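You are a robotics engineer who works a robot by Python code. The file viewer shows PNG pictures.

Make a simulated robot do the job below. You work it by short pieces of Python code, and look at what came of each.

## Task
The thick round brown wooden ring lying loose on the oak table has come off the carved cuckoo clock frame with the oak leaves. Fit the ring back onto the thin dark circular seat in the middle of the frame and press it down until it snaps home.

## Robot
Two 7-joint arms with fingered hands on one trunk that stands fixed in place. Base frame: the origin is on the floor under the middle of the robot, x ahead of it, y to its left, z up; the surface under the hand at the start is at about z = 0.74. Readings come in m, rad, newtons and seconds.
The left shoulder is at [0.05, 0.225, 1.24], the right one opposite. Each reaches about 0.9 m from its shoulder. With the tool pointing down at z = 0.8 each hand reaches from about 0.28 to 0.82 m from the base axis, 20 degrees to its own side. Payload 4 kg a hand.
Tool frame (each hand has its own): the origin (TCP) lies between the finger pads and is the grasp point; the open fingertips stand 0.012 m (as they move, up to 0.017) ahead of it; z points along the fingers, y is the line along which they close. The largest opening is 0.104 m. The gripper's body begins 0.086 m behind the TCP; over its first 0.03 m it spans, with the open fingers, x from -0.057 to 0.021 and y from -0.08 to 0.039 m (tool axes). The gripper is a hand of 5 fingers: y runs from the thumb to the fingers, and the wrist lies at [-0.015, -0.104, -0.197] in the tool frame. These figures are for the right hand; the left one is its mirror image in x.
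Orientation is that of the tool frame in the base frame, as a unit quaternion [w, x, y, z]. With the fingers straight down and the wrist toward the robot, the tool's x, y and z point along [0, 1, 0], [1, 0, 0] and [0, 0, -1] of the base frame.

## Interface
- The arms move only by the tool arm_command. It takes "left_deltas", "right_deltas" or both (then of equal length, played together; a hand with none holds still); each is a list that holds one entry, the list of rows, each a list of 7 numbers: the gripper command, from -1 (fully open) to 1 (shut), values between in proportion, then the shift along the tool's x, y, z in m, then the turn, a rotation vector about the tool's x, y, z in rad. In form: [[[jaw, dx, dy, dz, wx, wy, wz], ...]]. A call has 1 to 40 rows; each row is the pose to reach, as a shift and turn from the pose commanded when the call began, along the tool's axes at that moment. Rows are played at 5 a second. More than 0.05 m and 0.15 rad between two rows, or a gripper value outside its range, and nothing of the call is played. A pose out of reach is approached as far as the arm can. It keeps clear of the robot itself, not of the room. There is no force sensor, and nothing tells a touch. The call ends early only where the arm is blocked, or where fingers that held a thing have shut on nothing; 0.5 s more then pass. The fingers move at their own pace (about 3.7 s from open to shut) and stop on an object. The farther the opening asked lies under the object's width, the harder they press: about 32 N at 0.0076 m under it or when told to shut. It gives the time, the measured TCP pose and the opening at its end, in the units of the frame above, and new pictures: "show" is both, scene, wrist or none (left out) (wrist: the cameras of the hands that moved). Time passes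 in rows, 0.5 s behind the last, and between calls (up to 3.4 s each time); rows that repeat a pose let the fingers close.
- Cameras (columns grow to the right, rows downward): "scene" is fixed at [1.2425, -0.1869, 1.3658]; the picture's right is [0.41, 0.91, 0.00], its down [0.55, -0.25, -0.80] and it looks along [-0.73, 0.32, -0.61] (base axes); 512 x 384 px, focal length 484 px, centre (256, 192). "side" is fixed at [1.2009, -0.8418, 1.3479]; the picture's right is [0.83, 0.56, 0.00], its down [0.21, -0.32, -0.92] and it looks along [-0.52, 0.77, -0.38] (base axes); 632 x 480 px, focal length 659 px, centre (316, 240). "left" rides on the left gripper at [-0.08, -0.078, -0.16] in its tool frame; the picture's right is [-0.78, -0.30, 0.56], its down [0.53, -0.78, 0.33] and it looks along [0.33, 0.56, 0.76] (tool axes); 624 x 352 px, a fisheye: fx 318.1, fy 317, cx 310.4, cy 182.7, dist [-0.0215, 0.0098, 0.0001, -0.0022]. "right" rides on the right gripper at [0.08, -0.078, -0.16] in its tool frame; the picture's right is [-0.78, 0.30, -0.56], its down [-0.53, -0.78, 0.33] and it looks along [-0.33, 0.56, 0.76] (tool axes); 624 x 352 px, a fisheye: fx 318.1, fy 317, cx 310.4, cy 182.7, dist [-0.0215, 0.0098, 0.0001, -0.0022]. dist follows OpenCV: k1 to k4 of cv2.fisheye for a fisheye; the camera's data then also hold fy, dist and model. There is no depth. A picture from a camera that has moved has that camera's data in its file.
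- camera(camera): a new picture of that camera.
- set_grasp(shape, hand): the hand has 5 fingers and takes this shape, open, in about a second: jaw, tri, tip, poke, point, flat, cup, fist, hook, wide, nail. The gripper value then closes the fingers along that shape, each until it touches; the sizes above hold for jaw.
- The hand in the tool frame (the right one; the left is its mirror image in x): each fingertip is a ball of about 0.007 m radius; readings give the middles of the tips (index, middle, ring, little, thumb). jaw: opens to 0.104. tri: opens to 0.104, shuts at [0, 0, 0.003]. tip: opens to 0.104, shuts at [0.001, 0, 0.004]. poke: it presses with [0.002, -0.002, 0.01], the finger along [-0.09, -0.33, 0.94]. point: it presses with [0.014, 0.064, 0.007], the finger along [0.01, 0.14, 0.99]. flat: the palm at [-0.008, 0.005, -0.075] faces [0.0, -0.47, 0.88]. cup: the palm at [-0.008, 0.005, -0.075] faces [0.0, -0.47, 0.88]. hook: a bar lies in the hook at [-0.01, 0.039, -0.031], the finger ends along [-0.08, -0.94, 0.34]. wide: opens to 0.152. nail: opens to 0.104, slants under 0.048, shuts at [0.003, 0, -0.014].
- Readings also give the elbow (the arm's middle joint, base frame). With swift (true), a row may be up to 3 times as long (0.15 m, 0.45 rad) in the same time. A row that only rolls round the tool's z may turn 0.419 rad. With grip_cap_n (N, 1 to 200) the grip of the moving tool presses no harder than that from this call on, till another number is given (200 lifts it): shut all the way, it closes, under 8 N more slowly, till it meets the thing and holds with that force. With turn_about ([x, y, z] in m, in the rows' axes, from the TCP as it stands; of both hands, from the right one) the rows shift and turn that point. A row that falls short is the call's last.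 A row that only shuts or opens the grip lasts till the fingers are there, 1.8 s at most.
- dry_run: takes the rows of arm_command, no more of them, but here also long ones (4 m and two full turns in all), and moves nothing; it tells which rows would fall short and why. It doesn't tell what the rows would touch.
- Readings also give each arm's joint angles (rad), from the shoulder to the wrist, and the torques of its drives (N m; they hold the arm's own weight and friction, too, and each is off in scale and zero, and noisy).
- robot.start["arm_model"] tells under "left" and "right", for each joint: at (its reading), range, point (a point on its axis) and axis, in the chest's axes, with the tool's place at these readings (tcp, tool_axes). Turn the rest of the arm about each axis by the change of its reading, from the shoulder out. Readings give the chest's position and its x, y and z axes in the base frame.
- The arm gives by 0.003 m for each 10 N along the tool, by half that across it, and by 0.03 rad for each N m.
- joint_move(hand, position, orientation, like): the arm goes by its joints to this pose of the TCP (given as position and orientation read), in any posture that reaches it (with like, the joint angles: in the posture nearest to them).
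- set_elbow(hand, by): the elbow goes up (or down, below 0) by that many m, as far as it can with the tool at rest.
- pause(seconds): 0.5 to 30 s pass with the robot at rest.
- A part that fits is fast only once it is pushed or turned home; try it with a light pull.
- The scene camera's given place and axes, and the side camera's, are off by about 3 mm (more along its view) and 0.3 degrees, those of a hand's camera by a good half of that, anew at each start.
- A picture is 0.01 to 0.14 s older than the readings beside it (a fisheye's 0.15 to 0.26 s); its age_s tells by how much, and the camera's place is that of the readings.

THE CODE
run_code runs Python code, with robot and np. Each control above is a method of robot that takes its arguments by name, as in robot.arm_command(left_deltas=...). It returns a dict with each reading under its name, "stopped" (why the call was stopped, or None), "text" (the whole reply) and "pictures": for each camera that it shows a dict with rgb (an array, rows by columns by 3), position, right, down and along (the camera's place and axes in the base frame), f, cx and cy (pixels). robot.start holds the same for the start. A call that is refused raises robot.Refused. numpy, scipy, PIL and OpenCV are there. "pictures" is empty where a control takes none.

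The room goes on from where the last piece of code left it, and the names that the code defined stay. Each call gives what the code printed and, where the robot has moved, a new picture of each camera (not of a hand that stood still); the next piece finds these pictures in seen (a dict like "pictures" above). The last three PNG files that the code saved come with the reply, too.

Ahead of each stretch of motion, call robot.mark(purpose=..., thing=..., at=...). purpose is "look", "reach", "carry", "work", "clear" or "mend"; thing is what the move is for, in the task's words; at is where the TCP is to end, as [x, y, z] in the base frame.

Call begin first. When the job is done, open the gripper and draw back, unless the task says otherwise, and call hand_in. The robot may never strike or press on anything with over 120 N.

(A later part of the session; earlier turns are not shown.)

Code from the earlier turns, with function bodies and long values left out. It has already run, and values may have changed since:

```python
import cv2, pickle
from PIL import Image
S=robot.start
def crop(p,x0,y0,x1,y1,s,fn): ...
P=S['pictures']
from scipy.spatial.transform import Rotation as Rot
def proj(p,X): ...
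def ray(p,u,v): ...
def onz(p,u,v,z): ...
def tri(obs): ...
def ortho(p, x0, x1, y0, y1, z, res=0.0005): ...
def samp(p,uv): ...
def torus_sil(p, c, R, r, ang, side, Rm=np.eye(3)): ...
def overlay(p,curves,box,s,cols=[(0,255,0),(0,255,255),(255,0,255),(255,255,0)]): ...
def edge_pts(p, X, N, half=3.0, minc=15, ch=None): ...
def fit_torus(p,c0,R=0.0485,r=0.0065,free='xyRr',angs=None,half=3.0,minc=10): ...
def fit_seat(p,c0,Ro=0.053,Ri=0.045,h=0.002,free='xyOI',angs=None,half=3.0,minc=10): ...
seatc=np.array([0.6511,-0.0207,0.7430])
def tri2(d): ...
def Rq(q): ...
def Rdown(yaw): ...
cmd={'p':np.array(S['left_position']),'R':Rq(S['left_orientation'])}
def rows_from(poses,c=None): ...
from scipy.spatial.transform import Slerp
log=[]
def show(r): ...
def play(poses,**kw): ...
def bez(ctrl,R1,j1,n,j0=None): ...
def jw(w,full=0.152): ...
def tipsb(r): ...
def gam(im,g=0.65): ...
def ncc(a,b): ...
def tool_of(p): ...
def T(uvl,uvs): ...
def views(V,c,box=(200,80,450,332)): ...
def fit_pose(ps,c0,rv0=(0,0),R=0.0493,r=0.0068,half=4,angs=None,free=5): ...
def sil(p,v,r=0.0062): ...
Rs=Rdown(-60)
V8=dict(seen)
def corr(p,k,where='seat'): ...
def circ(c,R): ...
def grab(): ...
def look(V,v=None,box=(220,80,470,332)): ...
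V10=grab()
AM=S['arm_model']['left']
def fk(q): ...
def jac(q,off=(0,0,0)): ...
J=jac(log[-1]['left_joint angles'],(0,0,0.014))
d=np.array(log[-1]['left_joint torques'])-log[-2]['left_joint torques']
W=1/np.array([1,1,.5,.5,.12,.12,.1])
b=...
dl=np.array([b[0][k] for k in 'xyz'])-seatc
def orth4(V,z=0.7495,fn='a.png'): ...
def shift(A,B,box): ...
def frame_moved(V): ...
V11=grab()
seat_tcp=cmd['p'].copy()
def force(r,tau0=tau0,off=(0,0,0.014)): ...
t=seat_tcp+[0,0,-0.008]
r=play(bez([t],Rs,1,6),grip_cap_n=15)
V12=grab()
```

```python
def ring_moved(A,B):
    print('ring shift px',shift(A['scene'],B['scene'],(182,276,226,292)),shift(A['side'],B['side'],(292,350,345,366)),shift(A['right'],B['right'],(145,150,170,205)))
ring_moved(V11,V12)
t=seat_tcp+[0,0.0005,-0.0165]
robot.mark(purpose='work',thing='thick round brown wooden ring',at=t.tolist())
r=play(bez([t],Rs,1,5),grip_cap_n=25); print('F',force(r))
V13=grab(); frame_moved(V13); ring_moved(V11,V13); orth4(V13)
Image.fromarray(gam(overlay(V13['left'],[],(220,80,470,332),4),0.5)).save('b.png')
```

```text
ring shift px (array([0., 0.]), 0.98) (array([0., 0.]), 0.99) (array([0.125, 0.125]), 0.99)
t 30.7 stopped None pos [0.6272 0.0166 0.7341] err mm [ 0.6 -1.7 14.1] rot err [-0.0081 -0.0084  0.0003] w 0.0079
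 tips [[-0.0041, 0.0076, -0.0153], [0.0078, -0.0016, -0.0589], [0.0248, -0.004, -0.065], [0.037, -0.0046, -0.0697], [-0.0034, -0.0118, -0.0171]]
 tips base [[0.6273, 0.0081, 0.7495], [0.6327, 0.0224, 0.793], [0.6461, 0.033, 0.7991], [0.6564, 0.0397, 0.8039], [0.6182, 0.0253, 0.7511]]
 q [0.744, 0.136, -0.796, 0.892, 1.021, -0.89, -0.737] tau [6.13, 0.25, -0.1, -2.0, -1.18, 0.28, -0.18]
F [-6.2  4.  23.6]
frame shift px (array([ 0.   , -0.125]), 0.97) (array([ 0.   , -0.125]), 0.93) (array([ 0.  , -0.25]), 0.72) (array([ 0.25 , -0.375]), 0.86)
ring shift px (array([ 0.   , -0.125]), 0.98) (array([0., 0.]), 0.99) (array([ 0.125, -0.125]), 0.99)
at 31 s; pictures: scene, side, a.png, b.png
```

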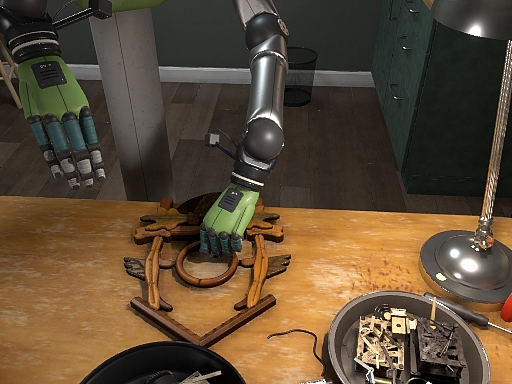

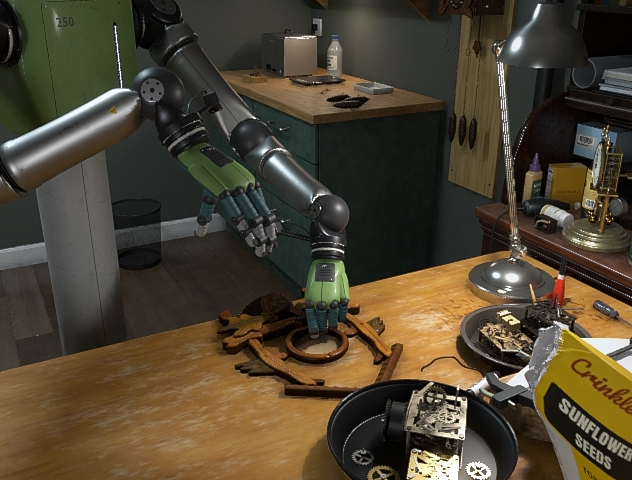

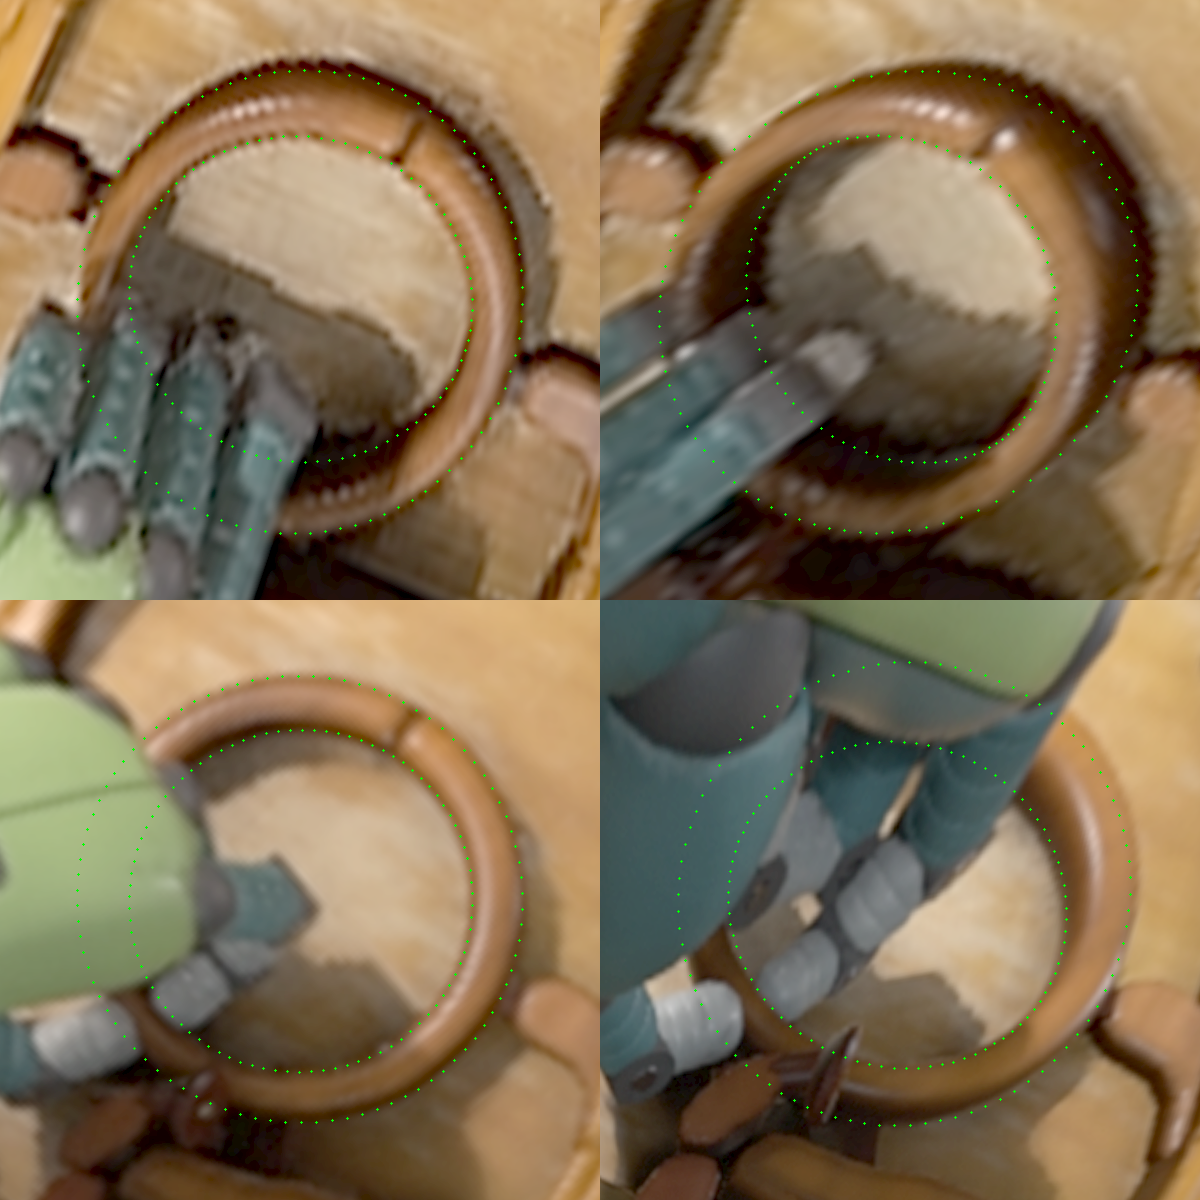

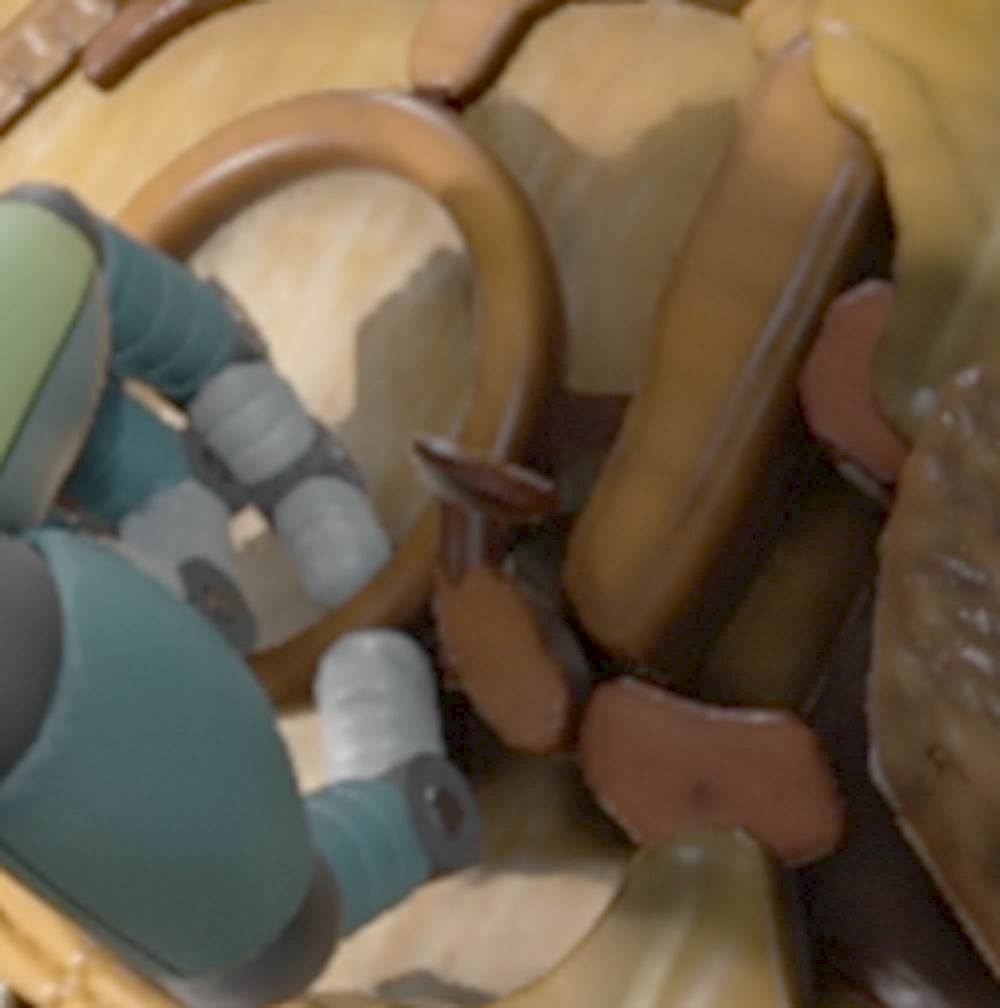

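```python
t=seat_tcp+[0,0,0.005]
robot.mark(purpose='work',thing='thick round brown wooden ring',at=t.tolist())
r=play(bez([t],Rs,1,8),grip_cap_n=8); print('F',force(r))
V14=grab(); frame_moved(V14); ring_moved(V11,V14); orth4(V14)
Image.fromarray(gam(overlay(V14['left'],[],(220,80,470,332),4),0.5)).save('b.png')
```

```text
t 32.6 stopped None pos [0.6264 0.0182 0.7412] err mm [-0.2  0.4 -0.3] rot err [-0.0019 -0.0005  0.0022] w 0.0049
 tips [[-0.0049, 0.0076, -0.0142], [0.0078, -0.0016, -0.0589], [0.0248, -0.004, -0.065], [0.037, -0.0046, -0.0697], [-0.0028, -0.0115, -0.0159]]
 tips base [[0.626, 0.0092, 0.7554], [0.6323, 0.0236, 0.8001], [0.6458, 0.0342, 0.8062], [0.6561, 0.0409, 0.8109], [0.6182, 0.0268, 0.7571]]
 q [0.744, 0.152, -0.799, 0.934, 1.002, -0.92, -0.696] tau [18.05, -1.47, 4.55, 6.01, 0.54, 0.68, 0.08]
F [ 0.9 -0.1 -3.5]
frame shift px (array([-1.   , -3.375]), 0.55) (array([-0.375, -4.25 ]), 0.72) (array([-0.625,  0.625]), 0.68) (array([-0.75 ,  1.125]), 0.8)
ring shift px (array([-0.625, -3.   ]), 0.86) (array([-1.25 , -2.875]), 0.91) (array([-0.375, -0.375]), 0.92)
at 33 s; pictures: scene, left, side, a.png, b.png
```

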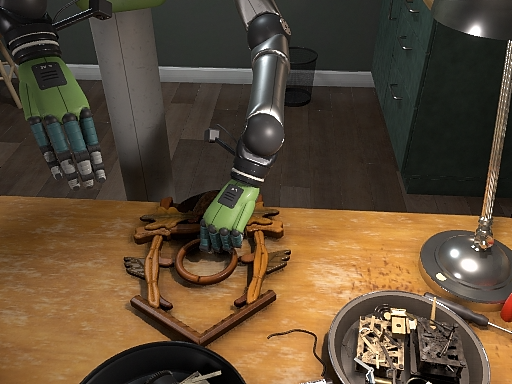

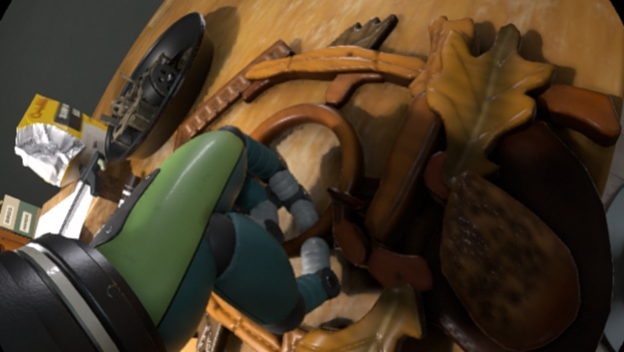

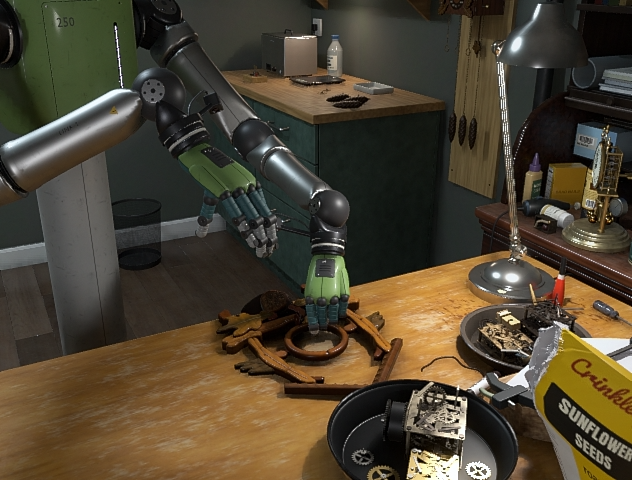

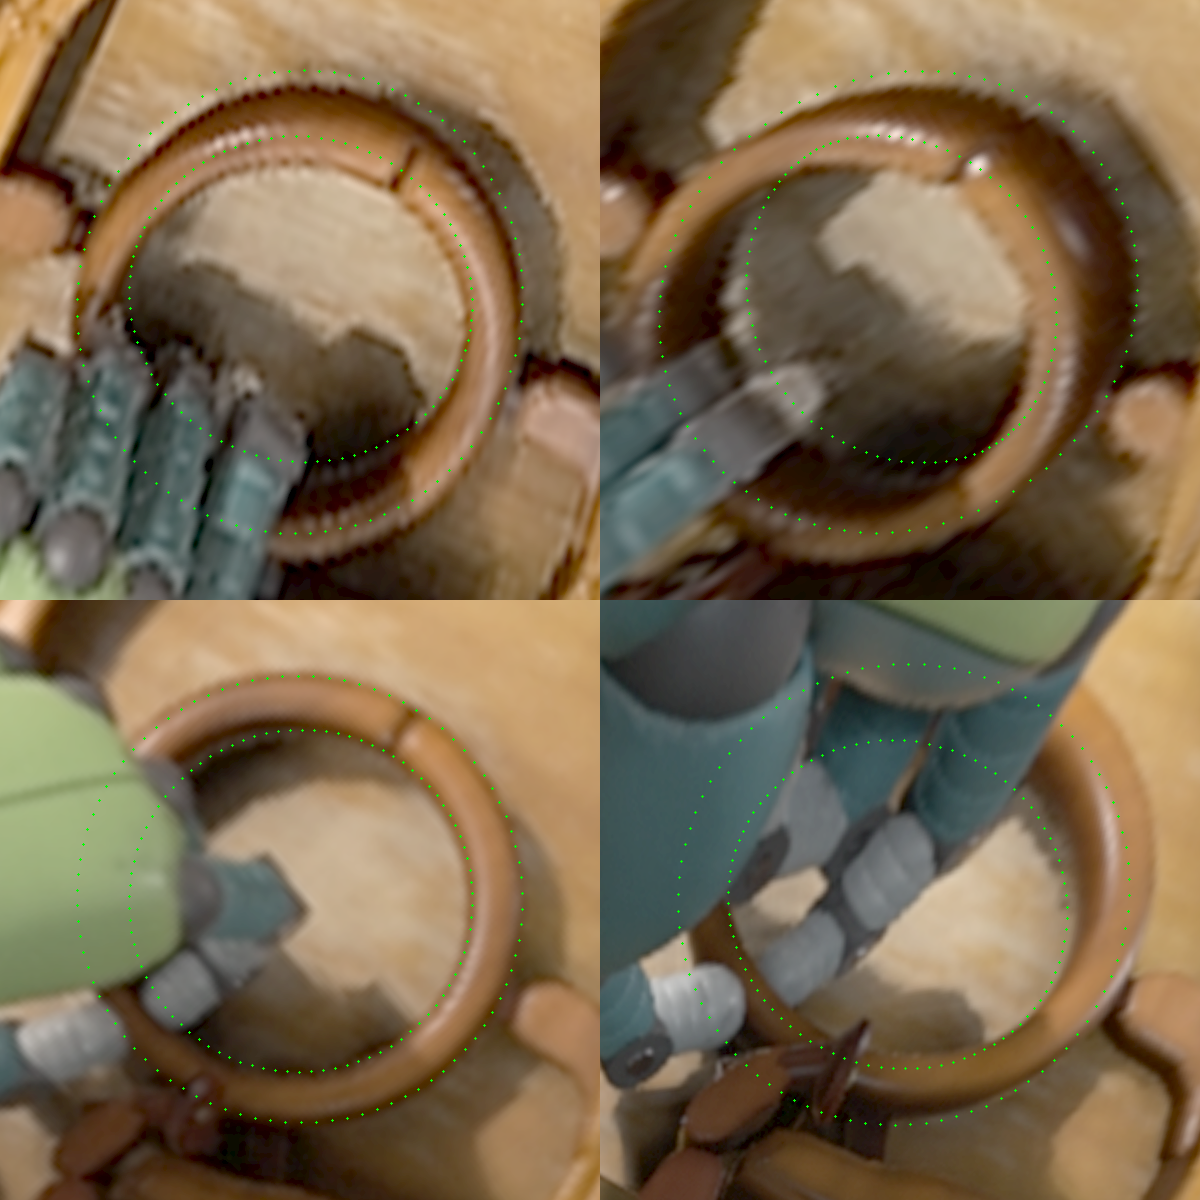

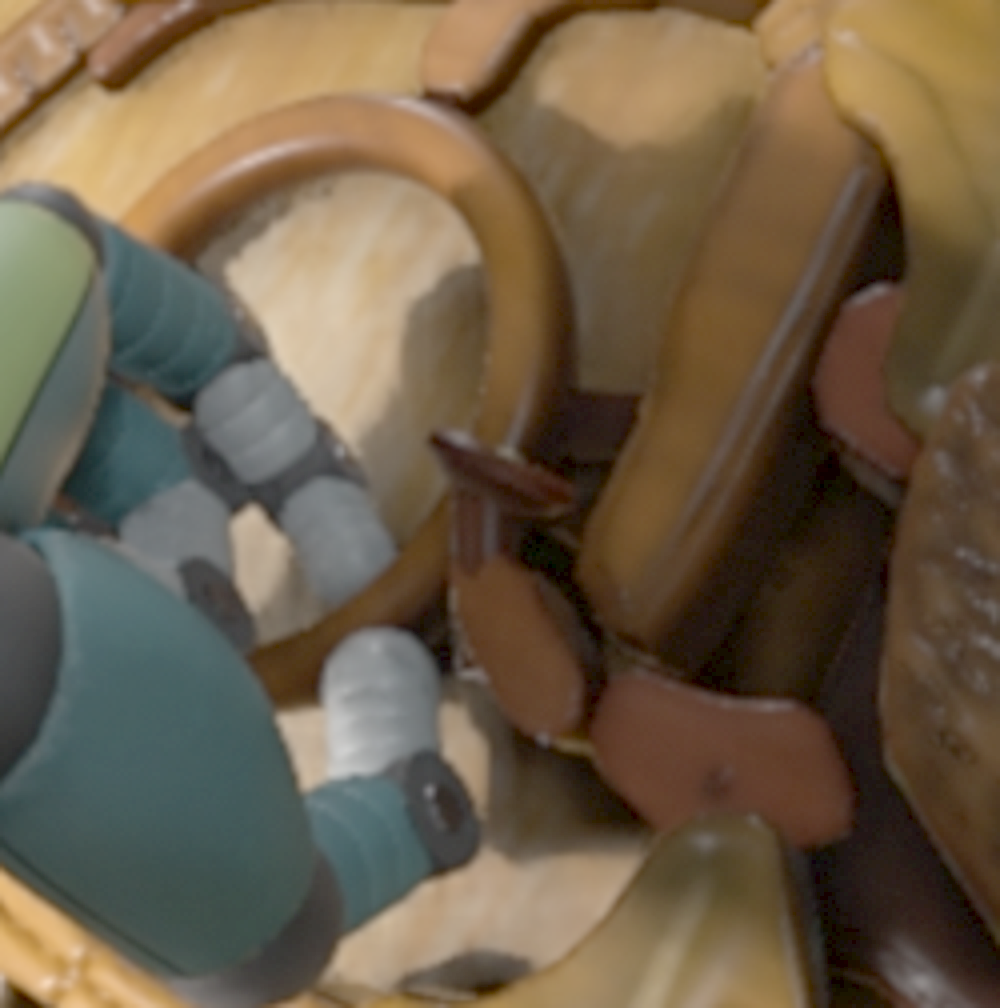

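```python
t=seat_tcp+[0,0,-0.0025]
robot.mark(purpose='clear',thing='thick round brown wooden ring',at=t.tolist())
r=play(bez([t],Rs,1,5)+[(jw(0.020,0.104),t,Rs)]); print('F',force(r))
V15=grab(); frame_moved(V15); ring_moved(V11,V15)
Image.fromarray(gam(overlay(V15['left'],[],(220,80,470,332),4),0.5)).save('b.png')
```

```text
t 35.1 stopped None pos [0.6275 0.0169 0.7349] err mm [ 0.9 -0.9  0.9] rot err [-0.0005  0.0019  0.0022] w 0.0205
 tips [[-0.0027, 0.018, -0.0139], [0.0078, -0.0042, -0.0474], [0.0246, -0.0066, -0.0557], [0.0375, -0.0067, -0.063], [-0.0023, -0.0187, -0.0148]]
 tips base [[0.6342, -0.0, 0.7488], [0.6322, 0.0245, 0.7823], [0.6456, 0.035, 0.7906], [0.6567, 0.0416, 0.7978], [0.6162, 0.0319, 0.7497]]
 q [0.744, 0.141, -0.798, 0.906, 1.009, -0.906, -0.717] tau [17.48, -1.63, 4.19, 5.49, 0.38, 0.64, 0.04]
F [ 0.4  0.2 -1.7]
frame shift px (array([-0.375, -0.375]), 0.92) (array([-0.25, -0.25]), 0.89) (array([-0.5  ,  0.875]), 0.69) (array([-0.625,  0.75 ]), 0.85)
ring shift px (array([-0.5 , -0.25]), 0.93) (array([-0.625, -0.125]), 0.97) (array([-0.25,  0.75]), 0.97)
at 35 s; pictures: scene, left, side, b.png
```

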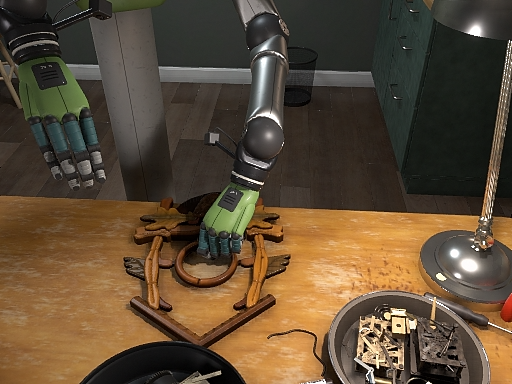

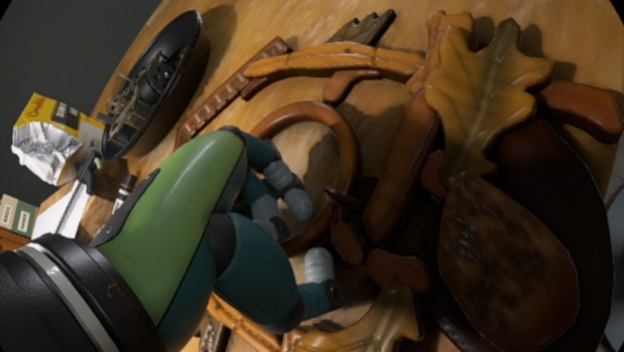

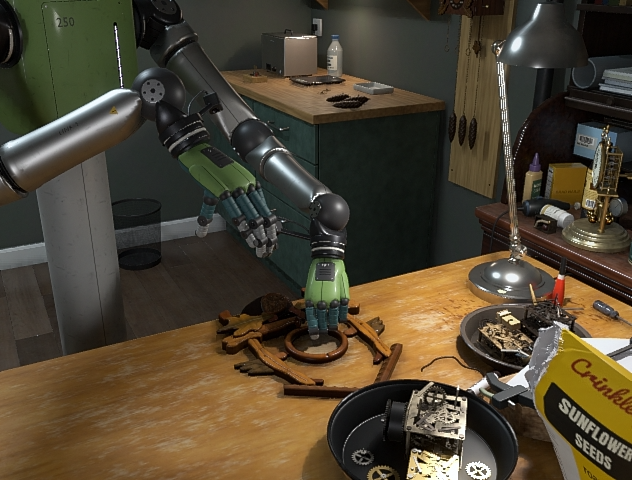

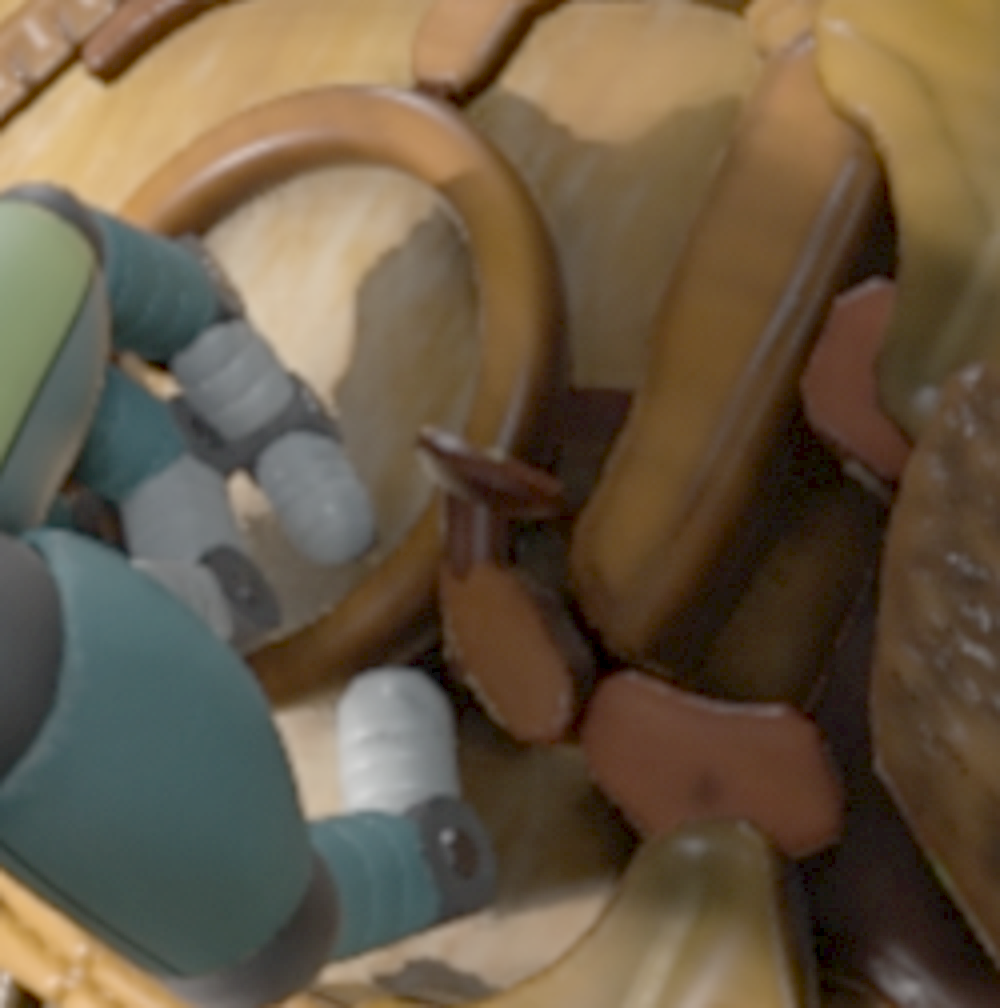

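```python
p0=cmd['p'].copy(); t=np.array([0.60,0.13,0.92])
robot.mark(purpose='clear',thing='thick round brown wooden ring',at=t.tolist())
j0=cmd['j']; poses=bez([p0+[0,0,0.10],p0+[0,0,0.16],t],Rdown(-40),j0,16)
sl=Slerp([0,1],Rot.concatenate([Rs,Rdown(-40)]))
poses=[(j0 if q[2]<0.785 else -1,q,sl((1-np.cos(np.pi*np.clip((i-4)/11,0,1)))/2)) for i,(j,q,R) in enumerate(poses)]
r=play(poses)
V16=grab(); frame_moved(V16); ring_moved(V15,V16); orth4(V16)
u,w=proj(V16['left'],seatc).round().astype(int); print(u,w)
Image.fromarray(gam(overlay(V16['left'],[],(u-80,max(w-80,0),min(u+80,624),min(w+80,352)),6),0.6)).save('b.png')
Image.fromarray(gam(np.hstack([overlay(V16['side'],[],(265,305,365,385),7),overlay(V16['scene'],[],(157,222,257,302),7)]))).save('c.png')
```

```text
t 38.8 stopped None pos [0.6008 0.1298 0.9214] err mm [ 0.8 -0.2  1.4] rot err [ 0.0054  0.0025 -0.0035] w 0.0935
 tips [[0.0, 0.0583, 0.0019], [0.0072, -0.0037, -0.0473], [0.0257, -0.0069, -0.0548], [0.0358, -0.0081, -0.0622], [0.0001, -0.0604, 0.0012]]
 tips base [[0.6453, 0.0922, 0.9192], [0.6027, 0.1374, 0.9687], [0.6123, 0.1536, 0.9763], [0.6179, 0.162, 0.9837], [0.5547, 0.1689, 0.9205]]
 q [0.73, 0.508, -0.663, 1.63, 0.867, -1.279, -0.058] tau [15.91, 2.01, 6.16, 3.94, 0.13, 0.64, 0.0]
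frame shift px (array([-0.375, -0.375]), 0.92) (array([-0.25, -0.25]), 0.94) (array([-0.5,  1. ]), 0.7) (array([-0.625,  0.75 ]), 0.96)
ring shift px (array([0., 0.]), 1.0) (array([0., 0.]), 0.98) (array([0., 0.]), 1.0)
413 137
at 39 s; pictures: scene, left, side, a.png, b.png, c.png
```

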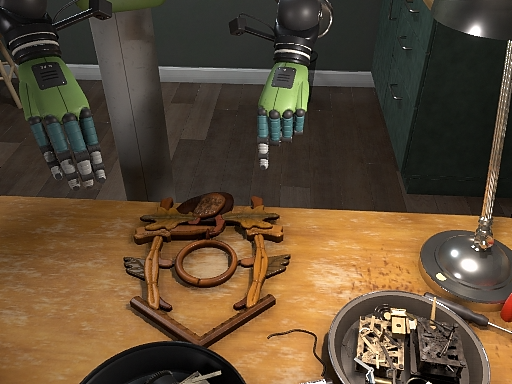

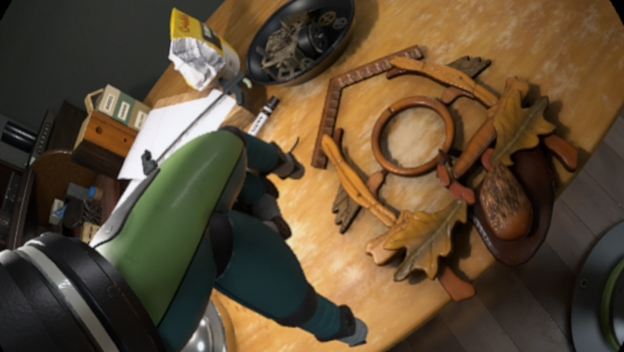

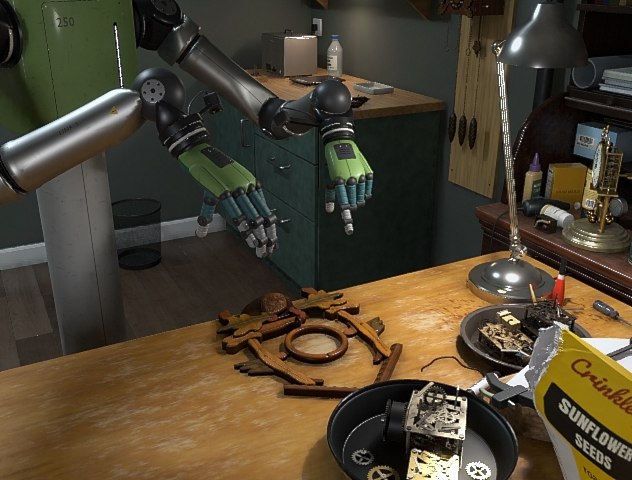

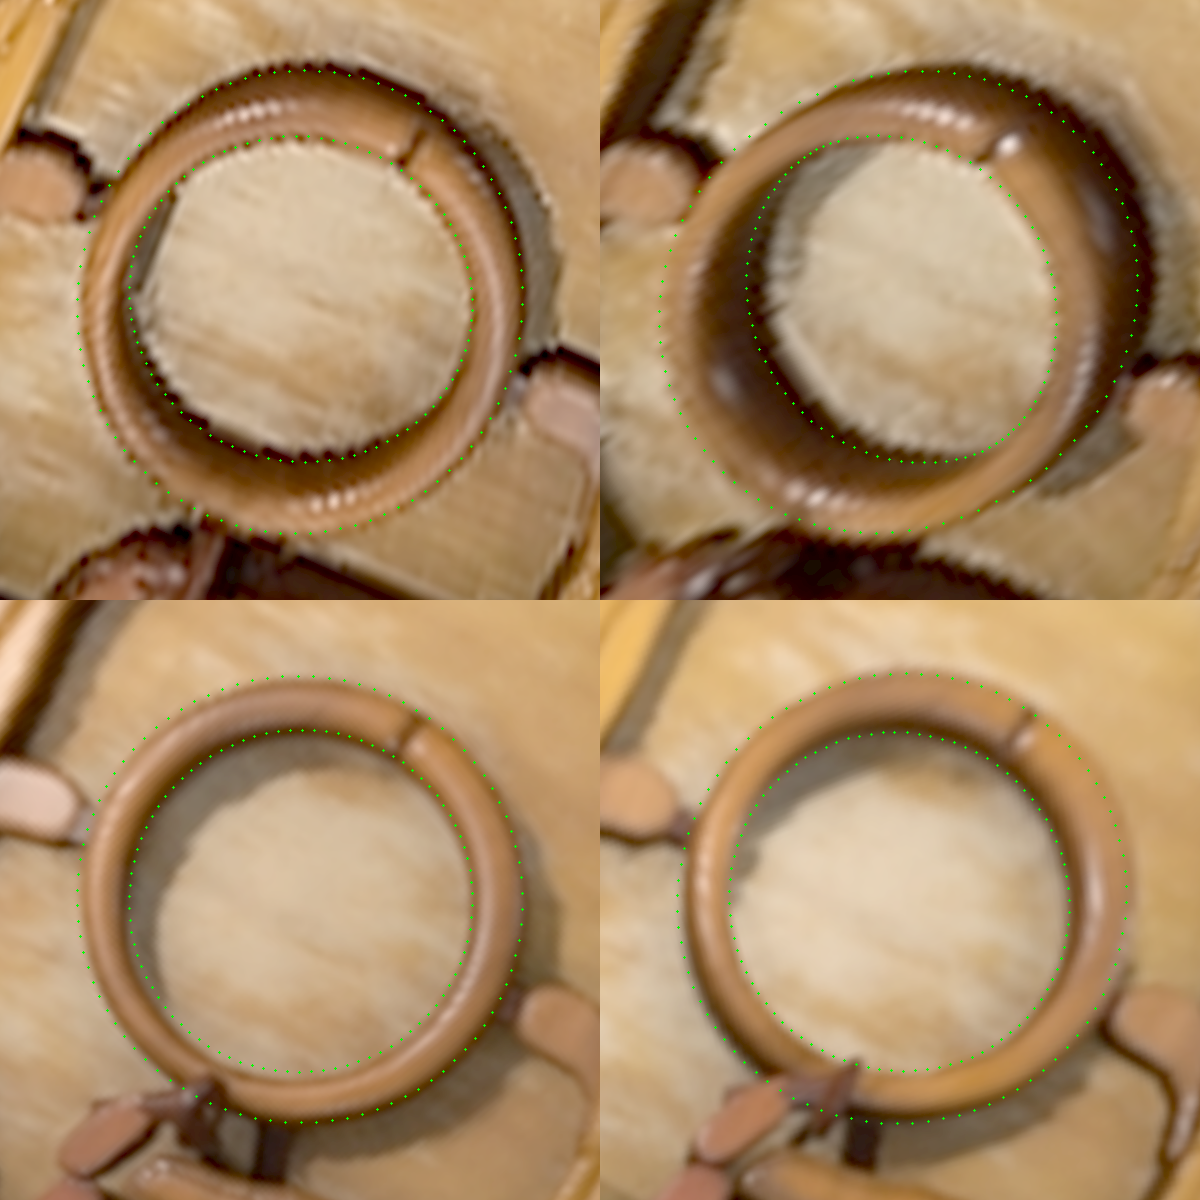

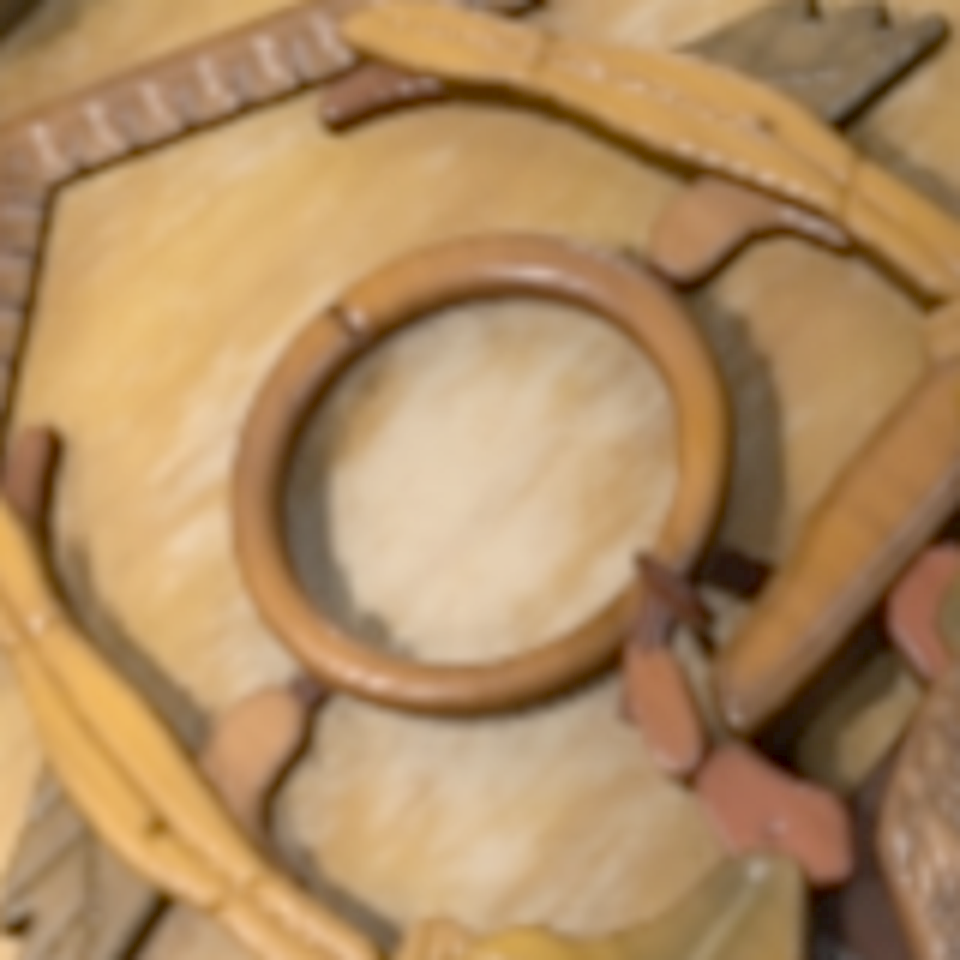

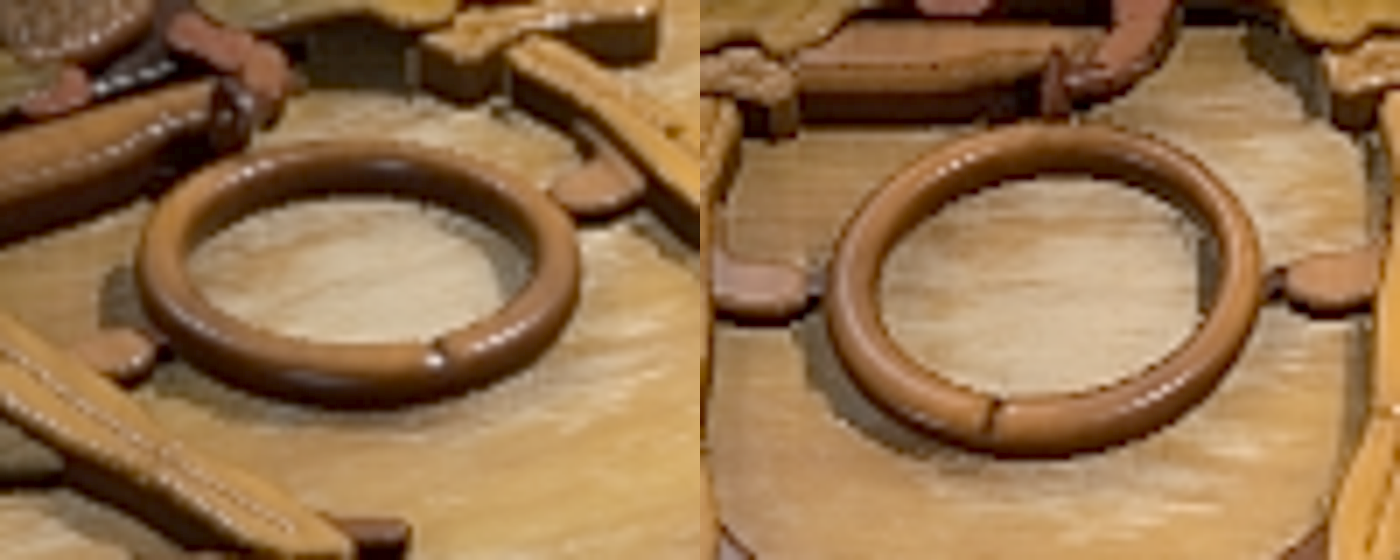

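Request:
hand_in()

```text
Handed in.
```

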